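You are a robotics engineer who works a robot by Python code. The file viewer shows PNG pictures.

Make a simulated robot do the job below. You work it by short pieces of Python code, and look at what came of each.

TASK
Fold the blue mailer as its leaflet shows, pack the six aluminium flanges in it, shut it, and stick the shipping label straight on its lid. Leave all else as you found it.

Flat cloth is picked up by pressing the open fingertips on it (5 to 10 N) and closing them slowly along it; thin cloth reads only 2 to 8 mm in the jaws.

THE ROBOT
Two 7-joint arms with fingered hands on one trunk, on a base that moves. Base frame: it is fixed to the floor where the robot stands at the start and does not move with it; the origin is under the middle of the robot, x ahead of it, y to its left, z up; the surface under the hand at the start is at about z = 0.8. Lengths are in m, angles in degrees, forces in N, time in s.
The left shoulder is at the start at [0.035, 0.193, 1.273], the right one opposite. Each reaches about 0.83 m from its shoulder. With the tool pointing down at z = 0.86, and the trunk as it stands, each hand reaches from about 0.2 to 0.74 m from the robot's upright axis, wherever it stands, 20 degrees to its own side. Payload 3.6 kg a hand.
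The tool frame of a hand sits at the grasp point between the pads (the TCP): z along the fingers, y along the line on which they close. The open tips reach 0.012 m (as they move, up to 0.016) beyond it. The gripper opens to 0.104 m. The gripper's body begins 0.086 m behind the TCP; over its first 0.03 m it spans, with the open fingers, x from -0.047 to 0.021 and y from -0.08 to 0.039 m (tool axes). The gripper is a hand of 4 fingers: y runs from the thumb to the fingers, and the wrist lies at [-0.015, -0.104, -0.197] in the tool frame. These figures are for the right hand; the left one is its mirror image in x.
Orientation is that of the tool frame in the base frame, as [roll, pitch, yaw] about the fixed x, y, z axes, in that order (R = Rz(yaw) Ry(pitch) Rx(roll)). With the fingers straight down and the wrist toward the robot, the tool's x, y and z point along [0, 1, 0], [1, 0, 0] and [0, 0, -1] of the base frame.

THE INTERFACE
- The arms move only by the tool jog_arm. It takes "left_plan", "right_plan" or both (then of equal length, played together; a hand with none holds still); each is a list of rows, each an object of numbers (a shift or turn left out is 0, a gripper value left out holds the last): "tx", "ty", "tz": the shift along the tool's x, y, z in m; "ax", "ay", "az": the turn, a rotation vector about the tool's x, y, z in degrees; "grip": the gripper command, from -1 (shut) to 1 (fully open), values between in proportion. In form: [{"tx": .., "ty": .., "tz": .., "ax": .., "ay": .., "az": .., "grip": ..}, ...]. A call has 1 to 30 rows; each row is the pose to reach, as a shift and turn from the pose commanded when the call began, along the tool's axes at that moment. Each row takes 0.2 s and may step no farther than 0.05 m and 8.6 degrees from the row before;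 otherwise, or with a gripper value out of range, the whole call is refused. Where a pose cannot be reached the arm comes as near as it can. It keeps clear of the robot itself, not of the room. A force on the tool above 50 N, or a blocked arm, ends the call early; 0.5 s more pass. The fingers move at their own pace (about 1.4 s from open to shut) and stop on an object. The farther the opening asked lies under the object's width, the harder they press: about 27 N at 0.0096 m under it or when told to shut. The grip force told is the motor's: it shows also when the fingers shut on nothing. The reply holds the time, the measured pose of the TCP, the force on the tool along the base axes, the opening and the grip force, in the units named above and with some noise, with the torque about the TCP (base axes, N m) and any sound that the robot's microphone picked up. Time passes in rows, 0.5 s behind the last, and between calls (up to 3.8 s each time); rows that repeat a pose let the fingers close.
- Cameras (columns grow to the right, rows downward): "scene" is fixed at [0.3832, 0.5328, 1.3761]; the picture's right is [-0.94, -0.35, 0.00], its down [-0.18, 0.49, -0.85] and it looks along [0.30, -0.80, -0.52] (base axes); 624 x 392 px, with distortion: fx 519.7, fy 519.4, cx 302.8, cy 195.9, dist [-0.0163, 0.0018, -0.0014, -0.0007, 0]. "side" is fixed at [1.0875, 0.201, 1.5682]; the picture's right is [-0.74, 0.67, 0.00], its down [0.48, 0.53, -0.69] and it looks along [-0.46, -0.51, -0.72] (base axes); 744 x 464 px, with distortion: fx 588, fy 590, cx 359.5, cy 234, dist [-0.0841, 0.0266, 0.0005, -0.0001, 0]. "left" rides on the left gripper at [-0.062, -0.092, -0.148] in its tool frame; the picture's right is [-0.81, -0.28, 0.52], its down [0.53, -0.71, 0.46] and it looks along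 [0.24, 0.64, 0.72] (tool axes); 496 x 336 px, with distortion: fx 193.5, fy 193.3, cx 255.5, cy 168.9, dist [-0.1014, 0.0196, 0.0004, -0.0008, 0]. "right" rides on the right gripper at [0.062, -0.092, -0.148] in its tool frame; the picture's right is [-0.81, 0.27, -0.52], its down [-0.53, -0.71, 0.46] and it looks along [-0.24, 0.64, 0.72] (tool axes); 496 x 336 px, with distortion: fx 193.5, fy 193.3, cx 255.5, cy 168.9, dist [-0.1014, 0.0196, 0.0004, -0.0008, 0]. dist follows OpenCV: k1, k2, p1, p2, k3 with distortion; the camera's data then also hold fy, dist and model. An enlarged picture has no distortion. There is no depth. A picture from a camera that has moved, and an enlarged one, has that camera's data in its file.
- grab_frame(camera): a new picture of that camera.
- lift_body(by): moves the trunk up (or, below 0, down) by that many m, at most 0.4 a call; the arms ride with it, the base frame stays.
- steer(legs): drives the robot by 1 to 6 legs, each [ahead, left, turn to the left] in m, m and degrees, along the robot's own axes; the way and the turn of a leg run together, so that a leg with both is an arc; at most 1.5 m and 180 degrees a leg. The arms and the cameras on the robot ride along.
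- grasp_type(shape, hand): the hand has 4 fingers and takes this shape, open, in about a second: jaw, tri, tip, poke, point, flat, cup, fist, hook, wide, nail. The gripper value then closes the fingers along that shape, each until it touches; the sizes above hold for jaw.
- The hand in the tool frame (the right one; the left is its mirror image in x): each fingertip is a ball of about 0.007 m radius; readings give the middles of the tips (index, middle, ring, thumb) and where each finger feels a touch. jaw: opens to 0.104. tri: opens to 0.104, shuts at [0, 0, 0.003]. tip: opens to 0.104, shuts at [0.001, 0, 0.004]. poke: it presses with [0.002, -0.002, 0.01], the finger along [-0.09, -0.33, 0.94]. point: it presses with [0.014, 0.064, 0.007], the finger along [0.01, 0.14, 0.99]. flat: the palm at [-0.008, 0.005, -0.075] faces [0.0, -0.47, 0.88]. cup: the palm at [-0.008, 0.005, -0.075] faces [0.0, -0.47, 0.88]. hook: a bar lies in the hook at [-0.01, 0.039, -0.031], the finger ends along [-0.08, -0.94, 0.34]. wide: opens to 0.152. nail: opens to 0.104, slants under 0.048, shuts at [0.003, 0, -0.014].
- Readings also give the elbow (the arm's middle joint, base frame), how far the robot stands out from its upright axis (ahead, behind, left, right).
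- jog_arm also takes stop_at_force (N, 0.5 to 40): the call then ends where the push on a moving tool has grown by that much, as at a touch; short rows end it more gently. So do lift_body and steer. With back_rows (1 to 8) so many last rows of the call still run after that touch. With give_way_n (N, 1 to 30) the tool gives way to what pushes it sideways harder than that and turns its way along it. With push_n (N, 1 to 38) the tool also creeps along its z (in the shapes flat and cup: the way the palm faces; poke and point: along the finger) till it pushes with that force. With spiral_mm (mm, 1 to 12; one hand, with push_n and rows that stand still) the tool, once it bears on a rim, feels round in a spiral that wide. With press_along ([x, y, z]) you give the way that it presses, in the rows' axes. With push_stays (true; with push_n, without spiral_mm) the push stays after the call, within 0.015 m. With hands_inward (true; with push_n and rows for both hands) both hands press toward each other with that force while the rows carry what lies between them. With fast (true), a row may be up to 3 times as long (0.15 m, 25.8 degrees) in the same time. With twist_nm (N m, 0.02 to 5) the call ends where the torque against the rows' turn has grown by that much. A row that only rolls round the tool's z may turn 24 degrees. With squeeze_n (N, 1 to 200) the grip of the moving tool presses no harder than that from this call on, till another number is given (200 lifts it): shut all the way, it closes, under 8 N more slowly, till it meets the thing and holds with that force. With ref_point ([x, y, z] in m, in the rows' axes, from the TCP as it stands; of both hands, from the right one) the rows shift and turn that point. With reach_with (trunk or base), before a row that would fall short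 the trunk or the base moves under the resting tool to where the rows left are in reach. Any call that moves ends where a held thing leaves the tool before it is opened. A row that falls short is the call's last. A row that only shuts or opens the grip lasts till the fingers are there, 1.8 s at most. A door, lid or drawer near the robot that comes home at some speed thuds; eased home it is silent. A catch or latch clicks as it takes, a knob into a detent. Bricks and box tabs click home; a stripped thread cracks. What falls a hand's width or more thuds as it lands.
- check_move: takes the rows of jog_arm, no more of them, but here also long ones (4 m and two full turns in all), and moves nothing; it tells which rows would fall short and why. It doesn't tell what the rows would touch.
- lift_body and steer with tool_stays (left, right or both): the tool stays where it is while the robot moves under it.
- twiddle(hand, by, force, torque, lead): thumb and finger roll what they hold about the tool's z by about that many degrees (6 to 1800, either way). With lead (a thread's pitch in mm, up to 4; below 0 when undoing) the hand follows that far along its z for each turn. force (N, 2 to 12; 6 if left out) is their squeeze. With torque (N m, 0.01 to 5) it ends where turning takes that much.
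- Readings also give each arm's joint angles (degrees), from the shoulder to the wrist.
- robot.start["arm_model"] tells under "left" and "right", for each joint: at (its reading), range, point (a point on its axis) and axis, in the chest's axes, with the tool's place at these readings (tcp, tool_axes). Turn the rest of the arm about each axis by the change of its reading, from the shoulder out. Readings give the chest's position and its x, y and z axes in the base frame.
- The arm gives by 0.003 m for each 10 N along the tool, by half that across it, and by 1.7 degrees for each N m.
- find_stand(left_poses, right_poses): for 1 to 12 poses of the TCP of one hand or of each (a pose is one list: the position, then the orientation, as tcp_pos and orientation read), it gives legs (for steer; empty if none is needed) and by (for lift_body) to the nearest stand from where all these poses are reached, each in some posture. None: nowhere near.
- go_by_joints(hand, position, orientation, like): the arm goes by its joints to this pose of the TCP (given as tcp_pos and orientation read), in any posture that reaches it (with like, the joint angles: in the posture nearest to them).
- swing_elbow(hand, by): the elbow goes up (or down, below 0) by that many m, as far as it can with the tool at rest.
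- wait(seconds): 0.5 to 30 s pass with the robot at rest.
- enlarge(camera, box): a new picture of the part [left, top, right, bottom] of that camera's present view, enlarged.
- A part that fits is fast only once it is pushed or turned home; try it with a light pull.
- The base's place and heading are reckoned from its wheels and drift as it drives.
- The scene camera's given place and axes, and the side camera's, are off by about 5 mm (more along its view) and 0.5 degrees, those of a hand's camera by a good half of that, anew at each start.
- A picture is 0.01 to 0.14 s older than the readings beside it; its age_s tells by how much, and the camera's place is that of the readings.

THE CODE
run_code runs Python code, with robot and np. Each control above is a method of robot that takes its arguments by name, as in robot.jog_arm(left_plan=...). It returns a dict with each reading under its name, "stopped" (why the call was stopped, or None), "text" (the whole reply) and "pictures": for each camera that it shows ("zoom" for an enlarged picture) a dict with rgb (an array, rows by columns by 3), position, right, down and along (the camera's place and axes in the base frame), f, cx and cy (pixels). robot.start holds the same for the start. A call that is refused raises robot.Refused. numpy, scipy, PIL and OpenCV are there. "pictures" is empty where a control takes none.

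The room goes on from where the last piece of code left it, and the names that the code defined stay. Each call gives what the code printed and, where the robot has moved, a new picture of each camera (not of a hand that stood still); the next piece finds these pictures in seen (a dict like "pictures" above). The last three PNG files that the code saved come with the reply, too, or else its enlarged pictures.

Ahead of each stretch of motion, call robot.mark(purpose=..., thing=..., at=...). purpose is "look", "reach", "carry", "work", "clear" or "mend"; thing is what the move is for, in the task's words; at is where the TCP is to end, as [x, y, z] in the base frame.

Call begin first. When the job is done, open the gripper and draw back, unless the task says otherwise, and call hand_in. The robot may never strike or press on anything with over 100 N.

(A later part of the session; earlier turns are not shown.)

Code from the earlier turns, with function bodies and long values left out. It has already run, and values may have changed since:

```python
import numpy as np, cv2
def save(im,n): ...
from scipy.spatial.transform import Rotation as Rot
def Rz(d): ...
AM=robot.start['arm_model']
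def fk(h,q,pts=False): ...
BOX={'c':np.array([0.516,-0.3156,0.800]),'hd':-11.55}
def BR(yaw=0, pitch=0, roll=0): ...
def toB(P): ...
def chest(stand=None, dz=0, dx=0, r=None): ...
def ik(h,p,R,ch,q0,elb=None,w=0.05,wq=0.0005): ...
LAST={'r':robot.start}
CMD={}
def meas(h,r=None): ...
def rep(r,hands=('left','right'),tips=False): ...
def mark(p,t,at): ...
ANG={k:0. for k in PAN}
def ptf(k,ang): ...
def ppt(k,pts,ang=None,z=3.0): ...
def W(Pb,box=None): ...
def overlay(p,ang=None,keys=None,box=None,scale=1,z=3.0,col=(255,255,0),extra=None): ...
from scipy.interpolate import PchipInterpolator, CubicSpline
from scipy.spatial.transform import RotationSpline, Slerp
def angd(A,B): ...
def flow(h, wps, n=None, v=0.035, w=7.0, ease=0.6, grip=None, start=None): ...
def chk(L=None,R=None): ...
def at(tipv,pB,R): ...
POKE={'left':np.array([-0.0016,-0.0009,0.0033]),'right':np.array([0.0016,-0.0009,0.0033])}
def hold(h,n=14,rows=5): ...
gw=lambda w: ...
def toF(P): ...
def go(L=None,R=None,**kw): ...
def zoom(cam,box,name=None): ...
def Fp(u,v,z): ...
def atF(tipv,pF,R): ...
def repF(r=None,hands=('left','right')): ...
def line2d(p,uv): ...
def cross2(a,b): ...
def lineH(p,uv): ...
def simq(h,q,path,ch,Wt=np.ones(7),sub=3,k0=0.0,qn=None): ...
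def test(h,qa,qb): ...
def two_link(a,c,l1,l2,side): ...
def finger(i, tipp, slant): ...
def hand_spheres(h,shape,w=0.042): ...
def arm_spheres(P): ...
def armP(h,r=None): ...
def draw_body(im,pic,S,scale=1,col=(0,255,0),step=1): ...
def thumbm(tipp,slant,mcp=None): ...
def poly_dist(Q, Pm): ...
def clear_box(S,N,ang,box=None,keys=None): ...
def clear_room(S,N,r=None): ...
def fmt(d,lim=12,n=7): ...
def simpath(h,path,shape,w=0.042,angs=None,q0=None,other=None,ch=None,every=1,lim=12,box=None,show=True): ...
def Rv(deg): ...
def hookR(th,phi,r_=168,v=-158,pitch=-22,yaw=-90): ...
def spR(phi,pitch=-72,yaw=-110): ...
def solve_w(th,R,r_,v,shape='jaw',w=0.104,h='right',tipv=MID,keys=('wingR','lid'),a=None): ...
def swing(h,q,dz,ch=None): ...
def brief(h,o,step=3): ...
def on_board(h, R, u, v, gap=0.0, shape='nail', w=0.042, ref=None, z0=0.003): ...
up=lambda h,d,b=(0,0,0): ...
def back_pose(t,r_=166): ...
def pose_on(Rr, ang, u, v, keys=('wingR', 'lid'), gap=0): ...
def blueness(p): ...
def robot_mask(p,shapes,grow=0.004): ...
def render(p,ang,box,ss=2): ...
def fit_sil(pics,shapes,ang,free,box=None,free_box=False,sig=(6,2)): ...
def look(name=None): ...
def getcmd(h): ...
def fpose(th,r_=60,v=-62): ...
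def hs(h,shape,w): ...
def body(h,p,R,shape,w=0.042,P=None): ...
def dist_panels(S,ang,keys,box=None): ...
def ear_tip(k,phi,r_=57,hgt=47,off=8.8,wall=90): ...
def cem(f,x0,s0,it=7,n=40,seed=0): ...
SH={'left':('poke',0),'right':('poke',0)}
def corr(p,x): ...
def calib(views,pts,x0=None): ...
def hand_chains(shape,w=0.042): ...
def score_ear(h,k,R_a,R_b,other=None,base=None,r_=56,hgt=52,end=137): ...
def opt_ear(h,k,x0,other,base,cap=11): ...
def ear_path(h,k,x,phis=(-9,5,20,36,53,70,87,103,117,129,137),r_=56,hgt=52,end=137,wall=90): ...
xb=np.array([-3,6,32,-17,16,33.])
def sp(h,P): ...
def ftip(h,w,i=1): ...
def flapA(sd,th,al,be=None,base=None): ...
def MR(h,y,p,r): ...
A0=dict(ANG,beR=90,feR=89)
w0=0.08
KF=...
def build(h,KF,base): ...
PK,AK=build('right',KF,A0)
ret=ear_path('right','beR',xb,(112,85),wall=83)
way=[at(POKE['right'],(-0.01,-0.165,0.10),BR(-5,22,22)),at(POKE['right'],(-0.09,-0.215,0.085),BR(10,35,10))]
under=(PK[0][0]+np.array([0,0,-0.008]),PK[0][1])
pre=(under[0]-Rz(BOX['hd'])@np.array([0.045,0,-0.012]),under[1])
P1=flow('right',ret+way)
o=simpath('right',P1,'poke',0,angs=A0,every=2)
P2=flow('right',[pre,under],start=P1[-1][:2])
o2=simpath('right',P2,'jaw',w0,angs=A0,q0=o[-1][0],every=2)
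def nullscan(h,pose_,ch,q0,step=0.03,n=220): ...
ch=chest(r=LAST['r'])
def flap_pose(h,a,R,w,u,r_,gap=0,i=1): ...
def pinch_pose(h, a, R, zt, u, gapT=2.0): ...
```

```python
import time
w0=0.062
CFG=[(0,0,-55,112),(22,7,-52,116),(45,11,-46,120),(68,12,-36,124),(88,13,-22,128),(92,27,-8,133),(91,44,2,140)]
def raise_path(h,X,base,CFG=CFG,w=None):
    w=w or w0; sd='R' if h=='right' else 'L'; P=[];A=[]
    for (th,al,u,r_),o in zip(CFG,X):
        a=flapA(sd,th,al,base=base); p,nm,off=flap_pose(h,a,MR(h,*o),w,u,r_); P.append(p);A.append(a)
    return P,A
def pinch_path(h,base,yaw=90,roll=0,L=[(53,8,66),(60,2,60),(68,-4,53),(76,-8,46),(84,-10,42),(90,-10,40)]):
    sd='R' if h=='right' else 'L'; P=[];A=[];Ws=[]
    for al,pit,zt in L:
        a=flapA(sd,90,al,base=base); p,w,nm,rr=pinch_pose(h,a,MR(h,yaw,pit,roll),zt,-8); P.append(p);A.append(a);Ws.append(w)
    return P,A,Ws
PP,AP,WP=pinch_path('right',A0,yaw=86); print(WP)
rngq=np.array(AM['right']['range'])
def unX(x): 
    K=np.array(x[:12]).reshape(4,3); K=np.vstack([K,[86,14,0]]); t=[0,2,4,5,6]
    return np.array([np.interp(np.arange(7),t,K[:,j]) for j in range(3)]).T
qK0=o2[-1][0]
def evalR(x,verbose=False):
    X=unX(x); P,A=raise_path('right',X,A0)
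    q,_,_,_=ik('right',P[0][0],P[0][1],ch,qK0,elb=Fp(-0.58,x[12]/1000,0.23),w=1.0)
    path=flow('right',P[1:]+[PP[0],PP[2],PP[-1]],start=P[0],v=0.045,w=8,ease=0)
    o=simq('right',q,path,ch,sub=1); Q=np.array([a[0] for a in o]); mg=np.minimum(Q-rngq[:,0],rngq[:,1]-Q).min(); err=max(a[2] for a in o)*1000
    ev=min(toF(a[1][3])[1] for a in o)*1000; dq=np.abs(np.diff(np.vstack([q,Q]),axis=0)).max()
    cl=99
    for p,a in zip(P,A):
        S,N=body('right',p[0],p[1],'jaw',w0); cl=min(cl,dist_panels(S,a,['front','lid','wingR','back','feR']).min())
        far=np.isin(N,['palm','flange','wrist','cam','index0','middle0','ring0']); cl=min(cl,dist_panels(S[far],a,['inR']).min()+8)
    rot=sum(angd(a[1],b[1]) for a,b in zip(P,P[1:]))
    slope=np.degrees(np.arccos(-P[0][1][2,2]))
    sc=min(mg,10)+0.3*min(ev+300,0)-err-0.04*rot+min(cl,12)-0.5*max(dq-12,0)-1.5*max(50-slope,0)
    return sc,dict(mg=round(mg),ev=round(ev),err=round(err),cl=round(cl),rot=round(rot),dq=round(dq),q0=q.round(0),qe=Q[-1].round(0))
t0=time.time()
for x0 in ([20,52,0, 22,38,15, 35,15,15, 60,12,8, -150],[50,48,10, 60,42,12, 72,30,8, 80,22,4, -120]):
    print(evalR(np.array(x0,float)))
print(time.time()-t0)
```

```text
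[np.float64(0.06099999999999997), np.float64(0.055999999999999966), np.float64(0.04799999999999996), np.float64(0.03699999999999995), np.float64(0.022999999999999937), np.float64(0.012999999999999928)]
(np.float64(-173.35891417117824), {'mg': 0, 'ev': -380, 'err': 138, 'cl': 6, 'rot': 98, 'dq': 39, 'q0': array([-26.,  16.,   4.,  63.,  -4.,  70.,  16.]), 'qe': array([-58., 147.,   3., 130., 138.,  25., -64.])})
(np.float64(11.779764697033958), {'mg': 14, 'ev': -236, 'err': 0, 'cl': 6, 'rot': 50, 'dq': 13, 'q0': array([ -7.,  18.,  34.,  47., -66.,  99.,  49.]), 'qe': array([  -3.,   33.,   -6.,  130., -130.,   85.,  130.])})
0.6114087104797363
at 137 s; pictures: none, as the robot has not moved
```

```python
def approach(K0,h='right'):
    d=K0[1][:,2].copy(); d[2]=0; d/=np.linalg.norm(d)
    under=(K0[0]+np.array([0,0,-0.008]),K0[1]); pre=(under[0]-Rz(BOX['hd'])@np.array([0.05,0.01*(1 if h=='right' else -1),-0.014]),under[1]); return pre,under
def evalR(x,verbose=False):
    X=unX(x); P,A=raise_path('right',X,A0); pre,under=approach(P[0])
    way=[at(POKE['right'],(-0.005,-0.165,0.10),BR(2,22,20)),at(POKE['right'],(-0.10,-0.235,0.075),BR(*(0.6*X[0]+0.4*np.array([2,22,20]))))]
    P1=flow('right',ret+way); P2=flow('right',[pre,under],start=P1[-1][:2])
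    path=flow('right',P+[PP[0],PP[2],PP[-1]],start=under,v=0.045,w=8,ease=0)
    o=simq('right',LAST['r']['right_joint angles'],P1+P2+path,ch,sub=1); n0=len(P1)+len(P2)
    Q=np.array([a[0] for a in o]); mg=np.minimum(Q-rngq[:,0],rngq[:,1]-Q)[n0-2:].min(); err=max(a[2] for a in o)*1000
    ev=min(toF(a[1][3])[1] for a in o)*1000; dq=np.abs(np.diff(Q[n0:],axis=0)).max()
    cl=99
    for p,a in zip(P,A):
        S,N=body('right',p[0],p[1],'jaw',w0); cl=min(cl,dist_panels(S,a,['front','lid','wingR','back','feR']).min())
        far=np.isin(N,['palm','flange','wrist','cam']); cl=min(cl,dist_panels(S[far],a,['inR']).min()+4)
    rot=sum(angd(a[1],b[1]) for a,b in zip(P,P[1:]))
    slope=np.degrees(np.arccos(-P[0][1][2,2]))
    sc=min(mg,12)+0.3*min(ev+285,0)-err-0.04*rot+min(cl,14)-0.5*max(dq-12,0)-1.5*max(50-slope,0)
    return sc,dict(mg=round(mg),ev=round(ev),err=round(err),cl=round(cl),rot=round(rot),dq=round(dq),q0=Q[n0-1].round(0),qe=Q[-1].round(0))
x0=[50,48,10, 60,42,12, 72,30,8, 80,22,4]
print(evalR(np.array(x0,float)))
b=cem(evalR,x0,[10,6,10]*4,it=6,n=30); print(b[0],b[1].round(0),b[2]); xR=b[1]
```

```text
(np.float64(-181.93135050589882), {'mg': 0, 'ev': -381, 'err': 144, 'cl': 6, 'rot': 50, 'dq': 35, 'q0': array([ -5.,  40., -29.,  40.,  -6.,  87.,  27.]), 'qe': array([-61., 136.,  14., 130.,  -5., -17.,  69.])})
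-14.679328252799657 [29. 54.  8. 60. 40. 30. 76. 36. 33. 79. 12. 25.] {'mg': 14, 'ev': -372, 'err': 0, 'cl': 6, 'rot': 120, 'dq': 15, 'q0': array([-14.,  30., -18.,  46.,   6.,  84.,  19.]), 'qe': array([  23.,   67.,  -49.,  130., -123.,   53.,  154.])}
at 137 s; pictures: none, as the robot has not moved
```

```python
def evalR2(x):
    X=unX(x); P,A=raise_path('right',X,A0); pre,under=approach(P[0])
    q,e1,_,_=ik('right',pre[0],pre[1],ch,[-7,18,34,47,-66,99,49],elb=Fp(-0.58,x[12]/1000,0.22),w=1.0)
    path=flow('right',[under]+P+[PP[0],PP[2],PP[-1]],start=pre,v=0.045,w=8,ease=0)
    o=simq('right',q,path,ch,sub=1); Q=np.array([q]+[a[0] for a in o]); mg=np.minimum(Q-rngq[:,0],rngq[:,1]-Q).min(); err=max(a[2] for a in o)*1000
    ev=min(toF(a[1][3])[1] for a in o)*1000; dq=np.abs(np.diff(Q,axis=0)).max()
    cl=99
    for p,a in zip(P,A):
        S,N=body('right',p[0],p[1],'jaw',w0); cl=min(cl,dist_panels(S,a,['front','lid','wingR','back','feR']).min())
        far=np.isin(N,['palm','flange','wrist','cam']); cl=min(cl,dist_panels(S[far],a,['inR']).min()+4)
    rot=sum(angd(a[1],b[1]) for a,b in zip(P,P[1:])); slope=np.degrees(np.arccos(-P[0][1][2,2]))
    sc=min(mg,14)+0.3*min(ev+265,0)-err-0.04*rot+min(cl,14)-0.5*max(dq-12,0)-1.5*max(50-slope,0)+0.05*min(-x[12]-140,0)
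    return sc,dict(mg=round(mg),ev=round(ev),err=round(err),cl=round(cl),rot=round(rot),dq=round(dq),q0=Q[0].round(0),qe=Q[-1].round(0))
b=cem(evalR2,x0+[-130],[10,6,10]*4+[20],it=7,n=36); print(b[0],b[1].round(0),b[2]); xR=b[1]; qpre=b[2]['q0']
X=unX(xR); PK,AK=raise_path('right',X,A0); pre,under=approach(PK[0])
o3=simpath('right',[pre,under]+PK+PP,'jaw',[w0]*9+WP,angs=[A0,A0]+AK+AP,q0=qpre,lim=14)
for p in [pre,under]+PK: print((toB(p[0]+p[1]@ftip('right',w0))*1000).round(0))
```

```text
16.022153830229303 [  40.   50.    7.   56.   43.   11.   77.   32.   -3.   91.   23.   -7. -116.] {'mg': 14, 'ev': -228, 'err': 0, 'cl': 6, 'rot': 67, 'dq': 12, 'q0': array([-15.,  11.,  41.,  50., -60.,  99.,  43.]), 'qe': array([  -3.,   32.,   -5.,  130., -130.,   86.,  128.])}
0 [-15  11  41  50 -60 100  43] e0 elb [-556 -144  204] 
1 [ -9  12  39  47 -62  96  44] e0 elb [-524 -149  191] inR/ring0:8 inR/ring1:9 inR/middle0:9 inR/index1:9 inR/index0:9 inR/middle1:10
2 [-10  11  39  51 -61  95  46] e0 elb [-533 -144  193] inR/ring0:0 inR/ring1:1 inR/middle0:1 inR/middle1:2 inR/index1:3 inR/index0:3
3 [-19  15  40  74 -61  94  65] e0 elb [-573 -162  219] wall/wrist:-0 inR/index1:0 inR/index0:0 inR/middle0:8 inR/middle1:8
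4 [-26  16  39  98 -62  90  81] e0 elb [-599 -168  240] inR/index2:0 inR/index1:1 inR/index0:6 inR/middle2:7 inR/middle1:8 inR/middle0:10 wall/wrist:13
5 [-28  16  37 114 -69  84  88] e0 elb [-608 -168  247] inR/index2:0 inR/middle2:5 inR/index1:9 inR/ring2:14
6 [-26  18  31 125 -79  80  93] e0 elb [-596 -174  240] inR/index2:0 inR/middle2:4 inR/ring2:11
7 [-16  26  20 128 -90  81  99] e0 elb [-545 -213  227] inR/index2:-0 inR/middle2:1 inR/ring2:7
8 [ -10   28   10  129 -103   80  114] e0 elb [-516 -217  217] inR/middle2:0 inR/index2:1 sideR/thumb3:4 inR/ring2:4 spR/thumb3:5 feR/thumb3:6 inR/thumb3:10
9 [  -7   29    5  129 -111   81  119] e0 elb [-502 -219  213] inR/middle2:0 inR/index2:1 sideR/thumb3:2 spR/thumb3:3 inR/ring2:3 feR/thumb3:6 spR/thumb2:6
10 [  -6   29    1  130 -118   83  123] e0 elb [-493 -220  211] inR/middle2:-0 sideR/thumb3:1 inR/index2:1 sideR/thumb2:1 spR/thumb3:2 spR/thumb2:2 inR/ring2:3
11 [  -4   30   -3  130 -125   85  127] e0 elb [-484 -220  208] sideR/thumb3:-1 sideR/thumb2:-1 inR/middle2:-0 spR/thumb3:0 spR/thumb2:0 inR/index2:1 inR/ring2:2
12 [  -3   30   -5  130 -130   87  128] e0 elb [-480 -220  207] sideR/thumb3:-1 sideR/thumb2:-1 inR/middle2:0 spR/thumb2:1 inR/ring2:1 inR/index2:2 feR/thumb3:3
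13 [  -2   30   -6  130 -131   87  129] e0 elb [-479 -222  208] sideR/thumb3:-0 sideR/thumb2:-0 inR/middle2:-0 inR/ring2:0 inR/index2:1 spR/thumb2:2 feR/thumb3:4
14 [  -3   31   -5  130 -130   87  128] e0 elb [-481 -225  210] inR/ring2:-1 inR/middle2:-0 inR/index2:1 sideR/thumb3:1 sideR/thumb2:1 beR/ring2:3 beR/middle2:4
[-105. -240.  -46.]
[ -55. -230.  -60.]
[ -55. -230.  -52.]
[ -52. -246.   19.]
[ -46. -206.   89.]
[ -36. -161.  120.]
[ -22. -113.  130.]
[ -8. -77. 120.]
[  2. -56.  92.]
at 137 s; pictures: none, as the robot has not moved
```

```python
WK=[0.104,0.104,0.104,0.104,0.092,0.076,0.062]
def raise_path2(h,X,base,rr,uu=(-50,-48,-44,-36,-22,-8,2)):
    sd='R' if h=='right' else 'L'; P=[];A=[];rat=[]
    for (th,al,_,_),o,w,r_,u in zip(CFG,X,WK,rr,uu):
        a=flapA(sd,th,al,base=base); p,nm,off=flap_pose(h,a,MR(h,*o),w,u,r_); P.append(p);A.append(a)
        S,N=body(h,p[0],p[1],'jaw',w); D=dist_panels(S,a,['in'+sd,'side'+sd]).min(0); j=D.argmin()
        g=[(dist_panels(S[j:j+1]+np.r_[e*0.0003,0],a,['in'+sd,'side'+sd]).min()-D[j])/0.3 for e in Rz(BOX['hd']).T]
        rat.append(abs(g[0])/max(np.hypot(g[1],g[2]),1e-3))
    return P,A,rat
def dense(P,Ws,nsub):
    out=[];ws=[]
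    t=np.r_[0,np.cumsum(nsub)]; Pp=PchipInterpolator(t,np.array([p[0] for p in P])); Rs=Slerp(t,Rot.from_matrix([p[1] for p in P]))
    for k in range(1,t[-1]+1):
        w=float(np.interp(k,t,Ws)); out.append((np.array(Pp(k)),Rs(k).as_matrix(),gw(w))); ws.append(w)
    return out,ws
def parts(x):
    X=unX(x); rr=np.interp(np.arange(7),[0,2,4,6],[np.clip(x[13],88,135),np.clip(x[14],95,135),128,140]); P,A,rat=raise_path2('right',X,A0,rr); return X,P,A,rat
def evalR3(x):
    X,P,A,rat=parts(x); pre,under=approach(P[0])
    q,e1,_,_=ik('right',pre[0],pre[1],ch,[-7,18,34,47,-66,99,49],elb=Fp(-0.58,x[12]/1000,0.22),w=1.0)
    path,ws=dense([pre,under]+P+[PP[2],PP[-1]],[0.104]*2+WK+[WP[2],WP[-1]],[1,1,2,2,2,2,2,2,2,1])
    o=simq('right',q,path,ch,sub=1); Q=np.array([q]+[a[0] for a in o]); mg=np.minimum(Q-rngq[:,0],rngq[:,1]-Q).min(); err=max(a[2] for a in o)*1000+e1*1000
    ev=min(toF(a[1][3])[1] for a in o)*1000; wv=min(toF(a[1][5])[1] for a in o)*1000; dq=np.abs(np.diff(Q,axis=0)).max()
    cl=99
    for p,a,w in zip(P,A,WK):
        S,N=body('right',p[0],p[1],'jaw',w); cl=min(cl,dist_panels(S,a,['front','lid','wingR','back']).min())
        far=np.isin(N,['palm','flange','wrist','cam']); cl=min(cl,dist_panels(S[far],a,['inR']).min()+4)
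    rot=sum(angd(a[1],b[1]) for a,b in zip(P,P[1:]))
    sc=min(mg,10)+0.3*min(ev+270,0)+0.4*min(wv+315,0)-err-0.03*rot+min(cl,14)-0.5*max(dq-14,0)-12*max(max(rat)-0.6,0)+0.05*min(-x[12]-130,0)
    return sc,dict(mg=round(mg),ev=round(ev),wv=round(wv),err=round(err),cl=round(cl),rot=round(rot),dq=round(dq),rat=np.round(rat,2),q0=Q[0].round(0),qe=Q[-1].round(0))
x0=[25,55,10, 35,48,15, 65,32,5, 85,22,-3,-120,95,110]
print(evalR3(np.array(x0,float)))
t0=time.time(); b=cem(evalR3,x0,[12,6,12]*4+[25,10,10],it=9,n=40); print(time.time()-t0,b[0],b[1].round(0),b[2]); xR=b[1]; qpre=b[2]['q0']
```

```text
(np.float64(2.1208147829298953), {'mg': 14, 'ev': -332, 'wv': -301, 'err': 0, 'cl': 41, 'rot': 74, 'dq': 15, 'rat': array([0.6 , 0.23, 0.  , 0.  , 0.  , 0.  , 0.  ]), 'q0': array([-20.,   9.,  30.,  49., -39.,  94.,  36.]), 'qe': array([   6.,   55.,  -25.,  130., -124.,   65.,  145.])})
111.03765153884888 21.1669827425462 [  31.   46.   12.   33.   52.   12.   63.   31.    5.   72.   23.    4. -115.   97.  124.] {'mg': 13, 'ev': -249, 'wv': -306, 'err': 0, 'cl': 31, 'rot': 68, 'dq': 11, 'rat': array([0.24, 0.17, 0.  , 0.  , 0.  , 0.  , 0.  ]), 'q0': array([-21.,   6.,  41.,  59., -58.,  91.,  49.]), 'qe': array([  -2.,   36.,   -8.,  130., -128.,   82.,  132.])}
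at 137 s; pictures: none, as the robot has not moved
```

```python
xR=np.array([30,54,12, 35,49,12, 63,31,5, 75,23,3,-112,97,120.]); sc,info=evalR3(xR); print(sc,info); qpre=info['q0']
X,PK,AK,rat=parts(xR); pre,under=approach(PK[0])
for p,w in zip([pre,under]+PK,[0.104]*2+WK): print((toB(p[0]+p[1]@ftip('right',w))*1000).round(0),(toB(p[0])*1000).round(0))
# way out of the box
way=[at(POKE['right'],(-0.005,-0.165,0.10),BR(0,22,20)),at(POKE['right'],(-0.085,-0.195,0.075),BR(12,36,16)),at(POKE['right'],(-0.135,-0.205,0.02),BR(20,46,14))]
P1=flow('right',ret+way)
o=simpath('right',P1,'poke',0,angs=A0,every=2,lim=20)
print('jaw at the end:'); simpath('right',[P1[-1]],'jaw',0.104,angs=A0,q0=o[-1][0],lim=30)
qa=o[-1][0]; qb=ik('right',pre[0],pre[1],ch,qpre)[0]
for s in np.linspace(0,1,7):
    q=qa+(qb-qa)*s; a,b_,P,_=fk('right',q,True); p=ch[1]@a+ch[0]; R=ch[1]@b_; S,N=body('right',p,R,'jaw',0.104,P@ch[1].T+ch[0]); d=clear_box(S,N,A0); d.update(clear_room(S,N))
    print(q.round(0),(toB(p+R@ftip('right',0.104))*1000).round(0),fmt(d,30,4))
print('by rows:'); P2=flow('right',[pre],start=P1[-1][:2]); o2=simpath('right',P2,'jaw',0.104,angs=A0,q0=qa,lim=30)
for dz in (-0.03,-0.05,-0.08): 
    qs=swing('right',qa,dz); print(dz,qs.round(0),simq('right',qs,P2,ch)[-1][0].round(0))
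```

```text
20.449030966277093 {'mg': 14, 'ev': -270, 'wv': -307, 'err': 1, 'cl': 37, 'rot': 65, 'dq': 13, 'rat': array([0.  , 0.26, 0.  , 0.  , 0.  , 0.  , 0.  ]), 'q0': array([-16.,   9.,  37.,  46., -52.,  99.,  41.]), 'qe': array([  -1.,   42.,  -12.,  130., -127.,   78.,  135.])}
[-100. -225.  -29.] [-139. -237.  -73.]
[ -50. -215.  -43.] [ -89. -227.  -87.]
[ -50. -215.  -35.] [ -89. -227.  -79.]
[ -48. -230.   28.] [ -89. -244.  -14.]
[ -44. -210.   87.] [ -85. -226.   46.]
[ -36. -165.  120.] [ -76. -195.   87.]
[ -22. -114.  131.] [ -53. -152.  108.]
[ -8. -76. 120.] [ -30. -115.  106.]
[  2. -56.  92.] [-12. -93.  87.]
0 [-33   5   5 132  21 -25  20] e0 elb [-631  -90  247] beR/index1:-3 beR/index2:-3 beR/middle2:6 beR/middle1:6 beR/index0:11 feR/thumb2:12 feR/thumb1:13
2 [-37  16  12 138  29 -27  22] e0 elb [-639 -156  272] 
4 [-51  24  14 138  28  -9  14] e0 elb [-669 -194  338] 
6 [-62  35   8 122  23  31  12] e0 elb [-665 -242  395] 
8 [-55  36  -1 103  15  52  13] e0 elb [-652 -245  365] 
9 [-51  35  -4  96  13  58  13] e0 elb [-646 -241  349] 
jaw at the end:
0 [-51  35  -4  96  13  58  13] e0 elb [-646 -241  349] 
[-51.  35.  -4.  96.  13.  58.  13.] [ -89. -201.   61.] 
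[-45.  31.   3.  88.   2.  65.  18.] [ -73. -225.   59.] 
[-39.  27.  10.  79.  -9.  72.  22.] [ -67. -243.   51.] 
[-33.  23.  17.  71. -19.  79.  27.] [ -68. -256.   35.] inR/index2:24 inR/middle2:24 inR/ring2:29
[-27.  18.  24.  62. -30.  86.  31.] [ -76. -260.   14.] inR/middle2:4 inR/ring2:7 inR/index2:11 inR/middle1:24
[-21.  14.  30.  54. -41.  93.  36.] [ -88. -250.   -9.] inR/ring2:3 inR/middle2:11 inR/ring1:15 inR/index2:21
[-16.  10.  37.  45. -52. 100.  41.] [-100. -225.  -29.] inR/ring2:25 inR/ring1:27
by rows:
0 [-46  35  -7  89  11  63  15] e0 elb [-634 -241  329] 
1 [-37  35 -11  75   8  71  17] e0 elb [-613 -237  297] inR/ring2:12 inR/middle2:17 spR/middle2:20 sideR/middle2:20 sideR/index2:24 spR/ring2:26 spR/index2:27
2 [-27  33 -15  59   5  82  19] e0 elb [-584 -226  261] inR/ring2:13 inR/middle2:20 inR/ring1:22 spR/middle2:25 sideR/middle2:27 sideR/index2:27 inR/index2:29
3 [-19  31 -17  45   2  90  20] e0 elb [-556 -216  235] inR/ring2:25 inR/ring1:27
-0.03 [-49.  14.  16.  96. -21.  60.  41.] [-20.  20.  10.  45. -24.  92.  31.]
-0.05 [-45.   4.  26.  96. -36.  65.  52.] [-19.  15.  22.  45. -36.  95.  36.]
-0.08 [-37.  -8.  40.  96. -52.  76.  63.] [-16.  10.  37.  45. -51. 100.  41.]
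at 137 s; pictures: none, as the robot has not moved
```

```python
print(getcmd('left'))
pm,Rm=meas('left'); RL=CMD['left'][1]
print(toB(CMD['left'][0])*1000,toB(pm)*1000,angd(RL,Rm))
tl=at(POKE['left'],(0.032,0.026,0.0115),RL)
Lw=[at(POKE['left'],(0.031,-0.005,0.016),RL),at(POKE['left'],(0.031,0.018,0.018),RL),tl]
way=[at(POKE['right'],(-0.005,-0.160,0.10),BR(0,22,20)),at(POKE['right'],(-0.075,-0.18,0.095),BR(10,32,16))]
P1=flow('right',ret+way); n=len(P1); L1=[CMD['left']]*3+flow('left',Lw,n=n-3); print(n)
oL=simpath('left',L1,'poke',0,angs=A0,every=2,lim=20)
o=simpath('right',P1,'poke',0,angs=A0,every=2,lim=20)
qa=o[-1][0]; qb=ik('right',pre[0],pre[1],ch,qpre)[0]
for s in np.linspace(0,1,7):
    q=qa+(qb-qa)*s; a,b_,P,_=fk('right',q,True); p=ch[1]@a+ch[0]; R=ch[1]@b_; S,N=body('right',p,R,'poke',0,P@ch[1].T+ch[0]); d=clear_box(S,N,A0); d.update(clear_room(S,N))
    print(q.round(0),(toB(p)*1000).round(0),'wrist',(toF(ch[1]@P[5]+ch[0])*1000).round(0),fmt(d,30,4))
chk(L1,P1)
```

```text
[  0.1401   5.3089 -11.0243]
[34.4345 -9.4824 -1.6243] [ 36.1569 -14.5062   9.4   ] 0.6042990733340022
7
0 [  76   25 -112  101   49  -21   13] e0 elb [-154  418  318] base/index2:-8 table/index2:-7 back/ring1:0 back/ring0:0 lid/palm:0 back/palm:1 lid/ring0:4
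2 [  76   25 -112  101   49  -21   13] e0 elb [-154  418  318] base/index2:-8 table/index2:-7 back/ring1:0 back/ring0:0 lid/palm:0 back/palm:1 lid/ring0:4
4 [  78   28 -111  105   49  -23   13] e0 elb [-153  432  331] back/ring1:5 back/ring0:5 lid/palm:6 lid/ring0:7 base/index2:7 table/index2:10 back/ring2:14
6 [  81   31 -114  105   52  -19   10] e0 elb [-154  448  343] base/index2:2 back/ring1:3 back/ring0:3 lid/palm:4 table/index2:5 lid/ring0:5 back/ring2:12
0 [-33   5   5 133  22 -25  21] e0 elb [-632  -94  248] beR/index2:-4 beR/index1:-3 beR/middle2:7 beR/middle1:7 beR/index0:12 feR/thumb2:12 feR/thumb3:13
2 [-38  17  12 138  29 -26  21] e0 elb [-644 -160  278] 
4 [-53  25  13 138  28  -5  13] e0 elb [-673 -197  347] 
6 [-64  31  11 131  24  19  11] e0 elb [-677 -226  402] 
[-64.  31.  11. 131.  24.  19.  11.] [ -75. -183.   98.] wrist [-474. -184.  200.] 
[-56.  27.  15. 117.  11.  33.  16.] [ -47. -246.   78.] wrist [-475. -232.  153.] 
[-48.  24.  20. 102.  -1.  46.  21.] [ -40. -291.   58.] wrist [-483. -276.  113.] 
[-40.  20.  24.  88. -14.  60.  26.] [ -51. -316.   29.] wrist [-497. -309.   75.] 
[-32.  17.  28.  74. -26.  73.  31.] [ -75. -317.   -9.] wrist [-516. -323.   37.] 
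[-24.  13.  33.  59. -39.  86.  36.] [-107. -291.  -48.] wrist [-534. -315.   -4.] 
[-16.  10.  37.  45. -52. 100.  41.] [-140. -237.  -73.] wrist [-543. -283.  -46.] 
CHECK: every row is in reach
left fingertips at the last pose, as now bent (base frame): [[0.39, -0.214, 0.817], [0.406, -0.216, 0.861], [0.423, -0.213, 0.868], [0.391, -0.216, 0.856]]
right fingertips at the last pose, as now bent (base frame): [[0.221, -0.38, 0.896], [0.19, -0.398, 0.933], [0.181, -0.416, 0.934], [0.193, -0.383, 0.931]]
at 137 s; pictures: scene, side
```

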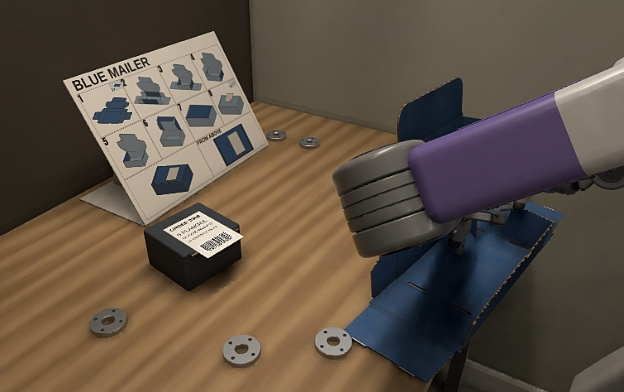

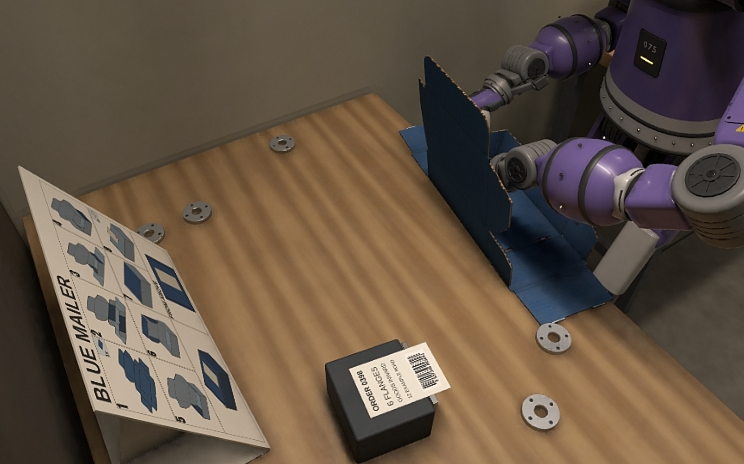

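```python
way=[at(POKE['right'],(-0.005,-0.160,0.10),BR(0,22,20)),at(POKE['right'],(-0.09,-0.19,0.08),BR(13,37,16)),at(POKE['right'],(-0.16,-0.21,0.0),BR(25,50,13))]
P1=flow('right',ret+way); n=len(P1); L1=[CMD['left']]*3+flow('left',Lw,n=n-3); print(n)
o=simq('right',LAST['r']['right_joint angles'],P1,ch); print([x[0].round(0)[0] for x in o],max(x[2] for x in o))
mark('reach','mailer right side wall',P1[-1][0])
r=go(L1,P1)
r=hold('left',22,4); print(getcmd('left'))
a,b=look()
ANG.update(beR=90)
A2,B2=fit_sil([a],SH,ANG,['back','lid'],free_box=True)
save(overlay(a,A2,box=B2),'a.png')
```

```text
11
[np.float64(-33.0), np.float64(-34.0), np.float64(-37.0), np.float64(-42.0), np.float64(-50.0), np.float64(-60.0), np.float64(-63.0), np.float64(-61.0), np.float64(-56.0), np.float64(-50.0), np.float64(-45.0)] 3.0482189831637842e-06
t 139.3 stopped: None
  left tcpB [34.8 26.8 16.2] F [-0.4  0.4  0.8] w 0.0 ff 0.0 elbowB [-0.042  0.395  0.34 ] q [  80   31 -113  107   52  -22   11]
    tipsB [[32.6, 27.6, 12.7], [43.7, 38.7, 62.0], [58.7, 47.3, 69.0], [29.4, 32.1, 56.9]]
  right tcpB [-159.4 -212.9    3.1] F [ 0.3 -0.5  0.7] w 0.0001 ff 0.0 elbowB [-0.395 -0.359  0.326] q [-46  34  -6  84   6  70  16]
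    tipsB [[-158.1, -209.5, 2.1], [-183.3, -245.5, 28.7], [-181.2, -264.4, 29.1], [-188.1, -230.4, 27.6]]
   | left joints allow a turn about the tool's z of: [10.0, -130.0]
   | right joints allow a turn about the tool's z of: [110.0, -130.0]
   (resync left )
t 140.6 stopped: None
  left tcpB [37.3 24.6 11.8] F [ 0.1  1.4 23.4] w 0.0 ff 0.1 elbowB [-0.043  0.396  0.337] q [  80   31 -113  105   52  -20   10]
    tipsB [[32.4, 27.5, 10.2], [46.1, 37.2, 57.5], [61.0, 45.9, 64.3], [31.4, 31.4, 53.1]]
   | left_mean force: [0.6, 0.26, 14.85]
   | left_touch: [[-0.006, -0.0013, 0.0087], -, -, -]
   | right_mean force: [-0.05, -0.24, 0.03]
   | left joints allow a turn about the tool's z of: [10.0, -140.0]
[ -2.0087   2.3989 -10.7839]
sil {'back': 85.5, 'lid': -6.4} box [-180.2   50.6    0. ] -10.2
at 141 s; pictures: scene, right, left, side, a.png
```

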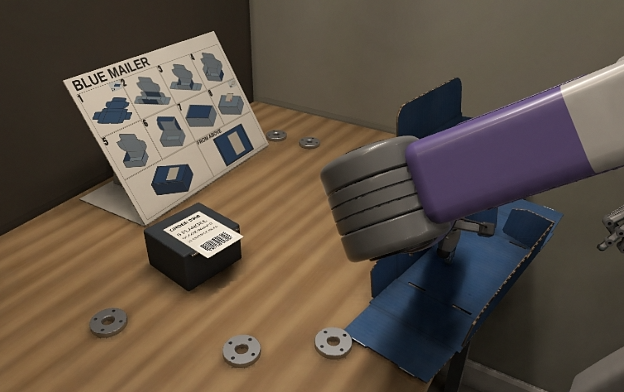

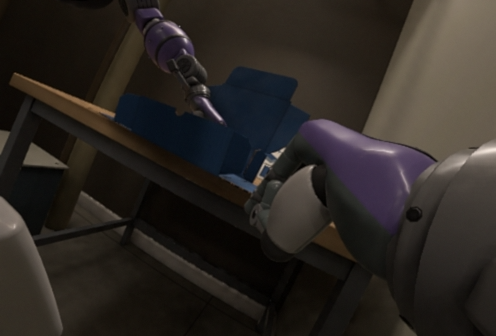

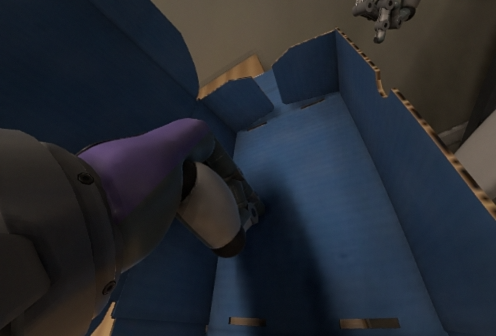

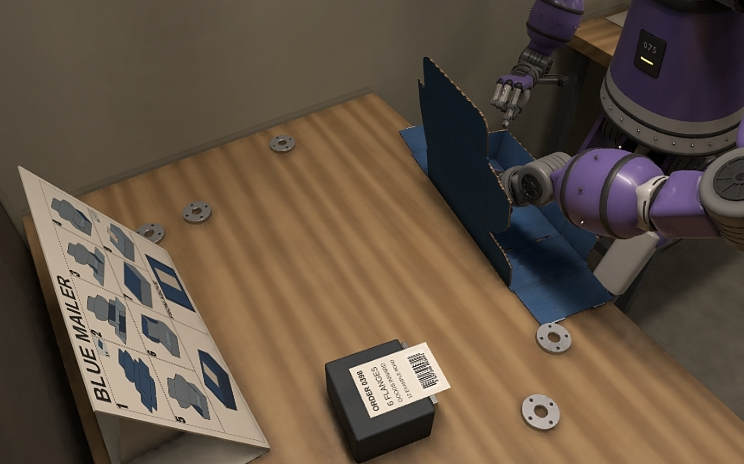

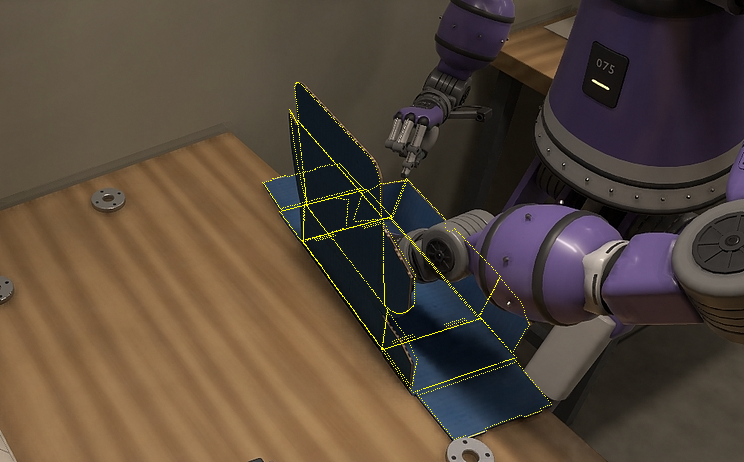

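```python
BOX.update(B2)
Zl=zoom('left',[180,10,380,150]); 
save(overlay(Zl,keys=['base','front','back','feR','beR','sideR','lid','wingR']),'a.png'); save(np.clip(Zl['rgb'].astype(float)*2.2,0,255).astype(np.uint8),'b.png')
X,PK,AK,rat=parts(xR); pre,under=approach(PK[0]); pre=(pre[0]-Rz(BOX['hd'])@np.array([0.012,0,0]),pre[1])
PP,AP,WP=pinch_path('right',A0,yaw=87)
ch=chest(r=LAST['r']); qa=np.array(LAST['r']['right_joint angles'])
P2=flow('right',[pre,under]); P3,W3=dense([under]+PK+PP,[0.104]+WK+WP,[1,2,2,2,2,2,2]+[1]*6)
for dz in (-0.04,-0.06,-0.07,-0.08,-0.09):
    qs=swing('right',qa,dz); o=simq('right',qs,P2+P3,ch); Q=np.array([x[0] for x in o])
    print(dz,qs.round(0),Q[len(P2)-1].round(0),Q[-1].round(0),'mg',np.minimum(Q-rngq[:,0],rngq[:,1]-Q).min().round(0),'ev',round(min(toF(x[1][3])[1] for x in o)*1000),'elb0',(toF(o[0][1][3])*1000).round(0))
simpath('right',[CMD['right']]+P2,'jaw',0.104,angs=A0,q0=swing('right',qa,-0.07),lim=30);
```

```text
-0.04 [-42.   8.  24.  84. -32.  76.  45.] [-13.  17.  18.  44. -35.  90.  37.] [  12.   60.  -33.  130. -122.   61.  147.] mg 14.0 ev -367 elb0 [-642. -128.  263.]
-0.06 [-37.  -0.  35.  84. -44.  83.  53.] [-11.  12.  30.  44. -48.  94.  40.] [   2.   48.  -17.  130. -125.   73.  138.] mg 14.0 ev -298 elb0 [-632.  -94.  246.]
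-0.07 [-34.  -4.  41.  84. -50.  86.  56.] [ -9.  10.  36.  44. -53.  96.  42.] [  -1.   40.  -10.  130. -127.   80.  133.] mg 14.0 ev -261 elb0 [-624.  -79.  237.]
-0.08 [-31.  -7.  46.  84. -55.  90.  59.] [ -8.   9.  41.  44. -59.  98.  43.] [  -2.   32.   -5.  130. -130.   87.  128.] mg 12.0 ev -229 elb0 [-614.  -66.  229.]
-0.09 [-28. -10.  52.  84. -60.  94.  61.] [ -7.   7.  47.  44. -64. 100.  44.] [  -3.   25.   -1.  130. -133.   93.  123.] mg 10.0 ev -196 elb0 [-604.  -55.  221.]
0 [-34  -4  41  84 -50  86  56] e0 elb [-643  -59  256] 
1 [-29   0  40  74 -50  90  52] e0 elb [-624  -79  237] 
2 [-22   5  39  57 -51  96  45] e0 elb [-589 -111  214] inR/ring2:28
3 [-15  10  38  43 -52 101  39] e0 elb [-556 -137  201] 
4 [-11  11  37  41 -53  99  40] e0 elb [-538 -140  193] inR/ring1:18 inR/ring2:19 inR/ring0:22 inR/middle1:23 inR/middle2:23 inR/middle0:28 inR/index1:28
5 [ -9  10  36  44 -53  96  42] e0 elb [-529 -137  188] inR/middle0:8 inR/middle1:8 inR/ring1:8 inR/ring0:8 inR/index1:10 inR/index0:10 inR/index2:17
at 141 s; pictures: a.png, b.png
```

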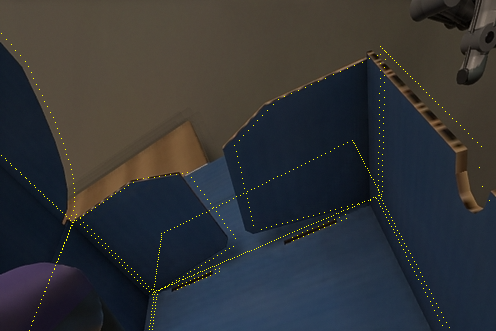

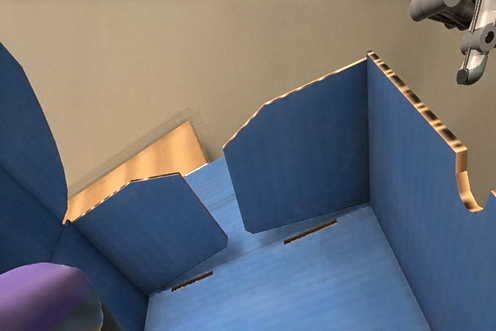

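```python
mark('reach','mailer right side wall',under[0])
r=robot.swing_elbow(hand='right',by=-0.075); rep(r,['right'])
r=robot.grasp_type(shape='jaw',hand='right'); rep(r,['right'],True); SH['right']=('jaw',0.104); print(r['right_fingertips'])
print(getcmd('right'))
ch=chest(r=LAST['r']); P2=flow('right',[pre,under],grip=1)
o=simq('right',r['right_joint angles'],P2+P3,ch); Q=np.array([x[0] for x in o]); ev=min(toF(x[1][3])[1] for x in o)*1000
print(Q[len(P2)-1].round(0),Q[-1].round(0),'mg',np.minimum(Q-rngq[:,0],rngq[:,1]-Q).min().round(0),'ev',ev)
if ev>-300:
    r=go(R=P2)
    a,b=look(); save(overlay(a),'a.png')
```

```text
t 142.2 stopped: None
  right tcpB [-160.6 -212.5    2. ] F [-0.5  0.4  0.3] w 0.0001 ff 0.1 elbowB [-0.437 -0.204  0.262] q [-36  -1  37  84 -46  84  54]
   | left_touch: [[-0.0048, 0.0016, 0.0099], -, -, -]
t 143.1 stopped: None
  right tcpB [-160.3 -212.6    2. ] F [ 0.2 -0.   0.1] w 0.0956 ff 0.1 elbowB [-0.437 -0.204  0.262] q [-36  -1  37  84 -46  84  54]
    tipsB [[-130.0, -192.1, 39.4], [-121.6, -205.4, 38.0], [-112.0, -219.7, 38.3], [-192.1, -227.1, -42.5]]
   | left_touch: [[-0.0046, 0.001, 0.0108], -, -, -]
[[0.0049, 0.0519, 0.005], [-0.0109, 0.0521, 0.0038], [-0.0279, 0.0541, 0.0016], [-0.0002, -0.0565, 0.0018]]
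[-0.7152 -0.3512  0.9354]
[-10.  12.  32.  44. -49.  94.  41.] [   0.   45.  -15.  129. -125.   76.  136.] mg 14.0 ev -285.5079389618423
t 144.6 stopped: None
  right tcpB [ -89.5 -225.3  -87.2] F [-0.2 -0.1 -0.8] w 0.0992 ff 0.0 elbowB [-0.312 -0.267  0.198] q [-12  15  22  44 -39  91  38]
    tipsB [[-61.3, -202.5, -39.7], [-50.3, -214.2, -42.7], [-40.9, -227.6, -42.6], [-118.2, -240.8, -136.5]]
   | left_touch: [[-0.0053, -0.0001, 0.0087], -, -, -]
   | right joints allow a turn about the tool's z of: [310.0, -360.0]
at 145 s; pictures: scene, right, side, a.png
```

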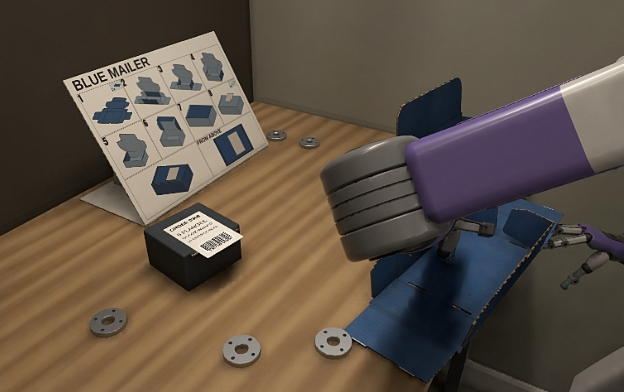

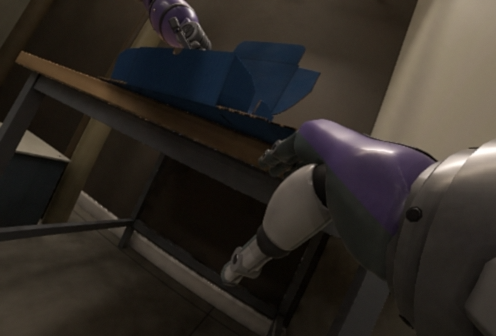

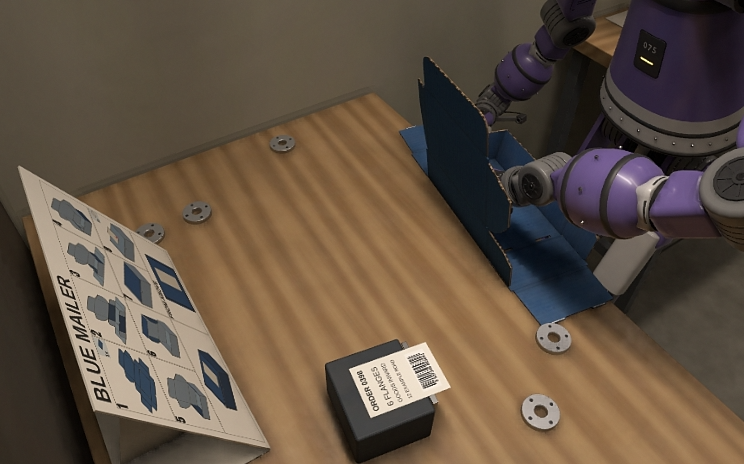

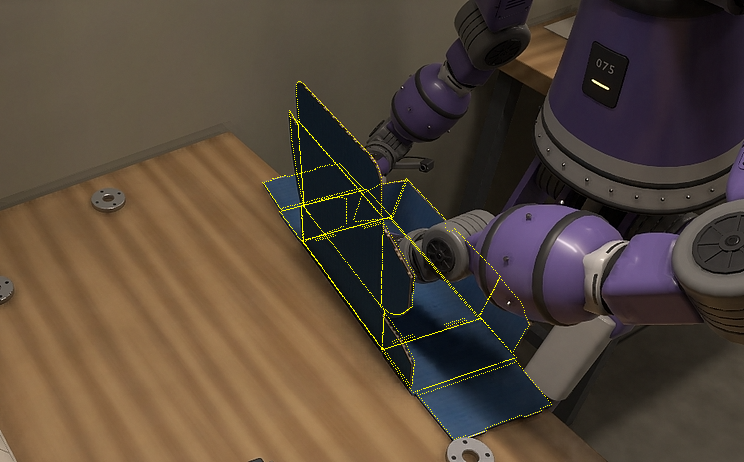

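```python
ch=chest(r=LAST['r']); o=simq('right',LAST['r']['right_joint angles'],P3,ch)
print([int(toF(x[1][3])[1]*1000) for x in o]); print([int(toF(x[1][5])[1]*1000) for x in o])
Pa_,_=dense([CMD['right']]+PK[:4],[0.104]*5,[1,3,3,3])
mark('work','mailer right side wall',Pa_[-1][0])
r=go(R=Pa_); print(toF(r['right_elbow'])); rep(r,['left'],True)
a,b=look(); 
A2,B2=fit_sil([a],SH,flapA('R',68,12),['sideR'],free_box=True)
save(overlay(a,A2,box=B2),'a.png'); save(overlay(b,A2,box=B2),'b.png')
```

```text
[-154, -156, -161, -161, -161, -181, -207, -237, -273, -306, -334, -350, -348, -341, -334, -325, -320, -320, -323]
[-281, -294, -306, -304, -296, -296, -289, -277, -260, -242, -224, -204, -187, -169, -152, -136, -127, -127, -131]
t 147.2 stopped: None
  right tcpB [ -76.3 -194.3   86.2] F [-0.3 -0.5 -1.5] w 0.0992 ff 0.0 elbowB [-0.418 -0.334  0.317] q [-45  24  28 113 -48  60  72]
    tipsB [[-51.3, -156.3, 123.4], [-35.8, -163.8, 120.3], [-23.8, -174.5, 121.0], [-105.4, -226.6, 46.0]]
   | left_touch: [[-0.0058, -0.0017, 0.0087], -, -, -]
   | right_touch: [[0.0099, 0.0656, 0.0071], -, -, -]
   | right joints allow a turn about the tool's z of: [90.0, -160.0]
[-0.6505 -0.2046  0.3171]
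t 147.2 stopped: None
  left tcpB [36.4 22.5 12.8] F [ 2.  -2.9 20.2] w 0.0 ff 0.0 elbowB [-0.045  0.392  0.338] q [  80   30 -114  104   52  -20   10]
    tipsB [[31.7, 25.5, 12.2], [45.1, 35.0, 58.5], [60.1, 43.7, 65.4], [31.2, 29.2, 52.9]]
   | left_touch: [[-0.0058, -0.0017, 0.0087], -, -, -]
   | right_touch: [[0.0099, 0.0656, 0.0071], -, -, -]
   | right joints allow a turn about the tool's z of: [90.0, -160.0]
sil {'sideR': 67.6} box [-180.7   50.2    0. ] -10.33
at 147 s; pictures: scene, right, side, a.png, b.png
```

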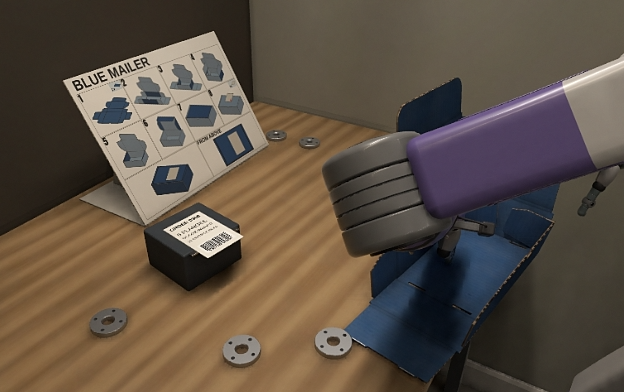

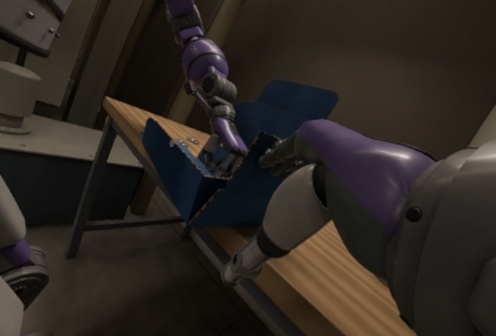

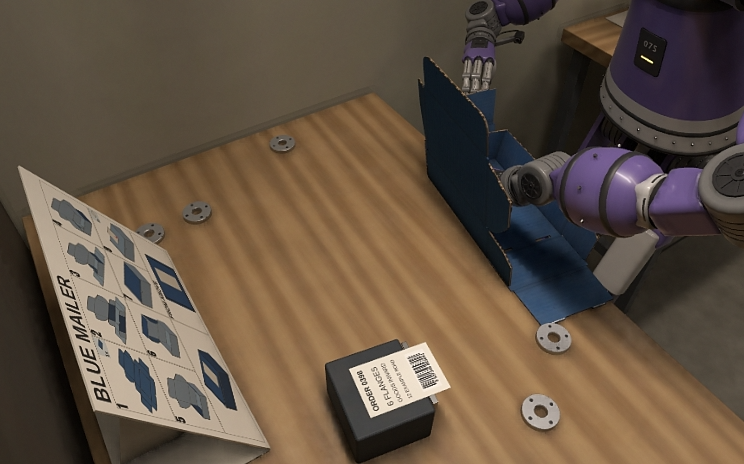

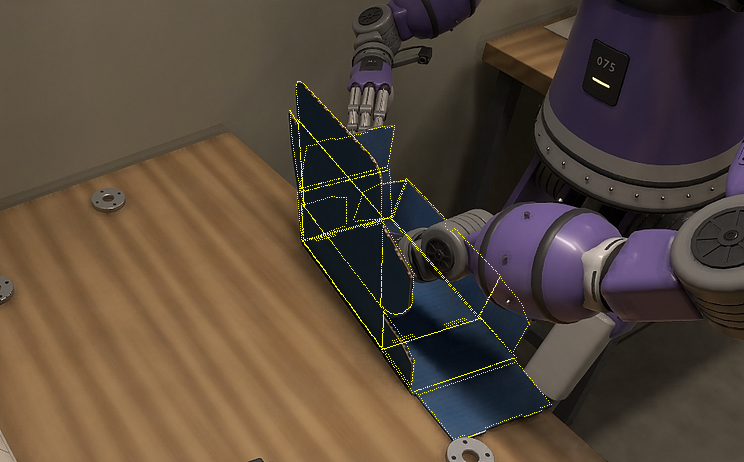

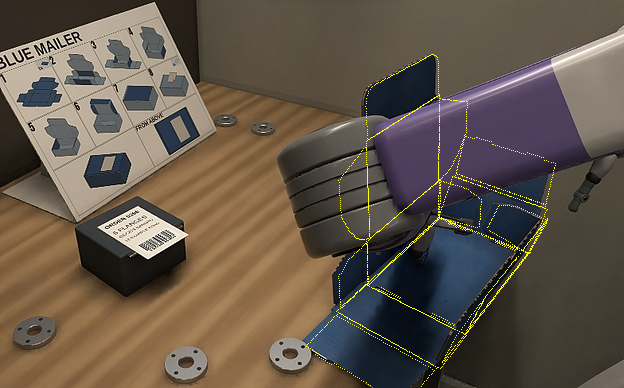

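```python
ch=chest(r=LAST['r']); qa=np.array(LAST['r']['right_joint angles'])
Pb_,Wb=dense([CMD['right']]+PK[4:],[0.104]+WK[4:],[3,3,3])
best=None
for dz in (0,-0.03,-0.045,-0.06,-0.075):
    qs=swing('right',qa,dz); o=simq('right',qs,Pb_+PP,ch); Q=np.array([x[0] for x in o]); ev=min(toF(x[1][3])[1] for x in o)*1000
    print(dz,qs.round(0),Q[-1].round(0),'mg',np.minimum(Q-rngq[:,0],rngq[:,1]-Q).min().round(0),'ev',round(ev))
    if best is None and ev>-235: best=dz
print(best)
mark('work','mailer right inner panel',Pb_[-1][0])
r=robot.swing_elbow(hand='right',by=best); rep(r,['right'])
o=simq('right',r['right_joint angles'],Pb_+PP,ch); ev=min(toF(x[1][3])[1] for x in o)*1000; print(ev)
if ev>-275:
    r=go(R=Pb_); print(toF(r['right_elbow'])); rep(r,['left'],True); SH['right']=('jaw',r['right_grip_width'])
    a,b=look(); An=flapA('R',91,44)
    save(overlay(a,An),'a.png'); Zl=zoom('left',[140,0,400,176]); save(overlay(dict(Zl,rgb=np.clip(Zl['rgb']*1.8,0,255).astype(np.uint8)),An,keys=['base','sideR','spR','inR']),'b.png')
```

```text
0 [-45.  24.  28. 113. -48.  60.  72.] [   7.   56.  -27.  129. -123.   65.  144.] mg 14.0 ev -346
-0.03 [-40.  16.  33. 113. -57.  68.  80.] [   1.   46.  -16.  129. -125.   75.  137.] mg 14.0 ev -291
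-0.045 [-37.  12.  36. 113. -61.  73.  83.] [  -1.   40.  -11.  129. -127.   80.  133.] mg 14.0 ev -263
-0.06 [-34.   8.  39. 113. -65.  78.  85.] [  -2.   34.   -7.  129. -129.   85.  129.] mg 14.0 ev -238
-0.075 [-30.   4.  43. 113. -69.  83.  88.] [  -3.   27.   -3.  129. -132.   90.  125.] mg 14.0 ev -210
-0.075
t 148.5 stopped: None
  right tcpB [ -75.9 -196.1   85. ] F [-0.2 -1.2  0.1] w 0.0963 ff 0.0 elbowB [-0.413 -0.228  0.246] q [-30   4  43 113 -69  83  88]
   | left_touch: [[-0.005, -0.003, 0.0097], -, -, -]
   | right_touch: [[0.0103, 0.065, 0.0075], -, -, -]
-210.15274333946306
t 150.9 stopped: None
  right tcpB [-13.  -93.6  86.6] F [-0.7 -0.6  1.4] w 0.0626 ff 0.0 elbowB [-0.277 -0.344  0.227] q [ -11   33    8  129 -101   76  115]
    tipsB [[-15.7, -55.8, 92.0], [0.3, -58.3, 92.9], [16.7, -58.3, 96.1], [-15.6, -130.5, 73.9]]
   | left_touch: [[-0.0059, -0.0041, 0.009], -, -, -]
   | right_touch: [-, [-0.0087, 0.0364, 0.0115], -, -]
   | right joints allow a turn about the tool's z of: [50.0, -210.0]
[-0.5141 -0.2393  0.2268]
t 150.9 stopped: None
  left tcpB [36.2 20.9 12. ] F [ 3.2 -4.1 22.5] w 0.0 ff 0.1 elbowB [-0.041  0.393  0.337] q [  80   30 -113  105   52  -20   10]
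    tipsB [[30.7, 25.8, 9.8], [44.8, 33.5, 57.7], [59.8, 42.2, 64.6], [30.9, 27.7, 52.0]]
   | left_touch: [[-0.0059, -0.0041, 0.009], -, -, -]
   | right_touch: [-, [-0.0087, 0.0364, 0.0115], -, -]
   | right joints allow a turn about the tool's z of: [50.0, -210.0]
at 151 s; pictures: scene, right, side, a.png, b.png
```

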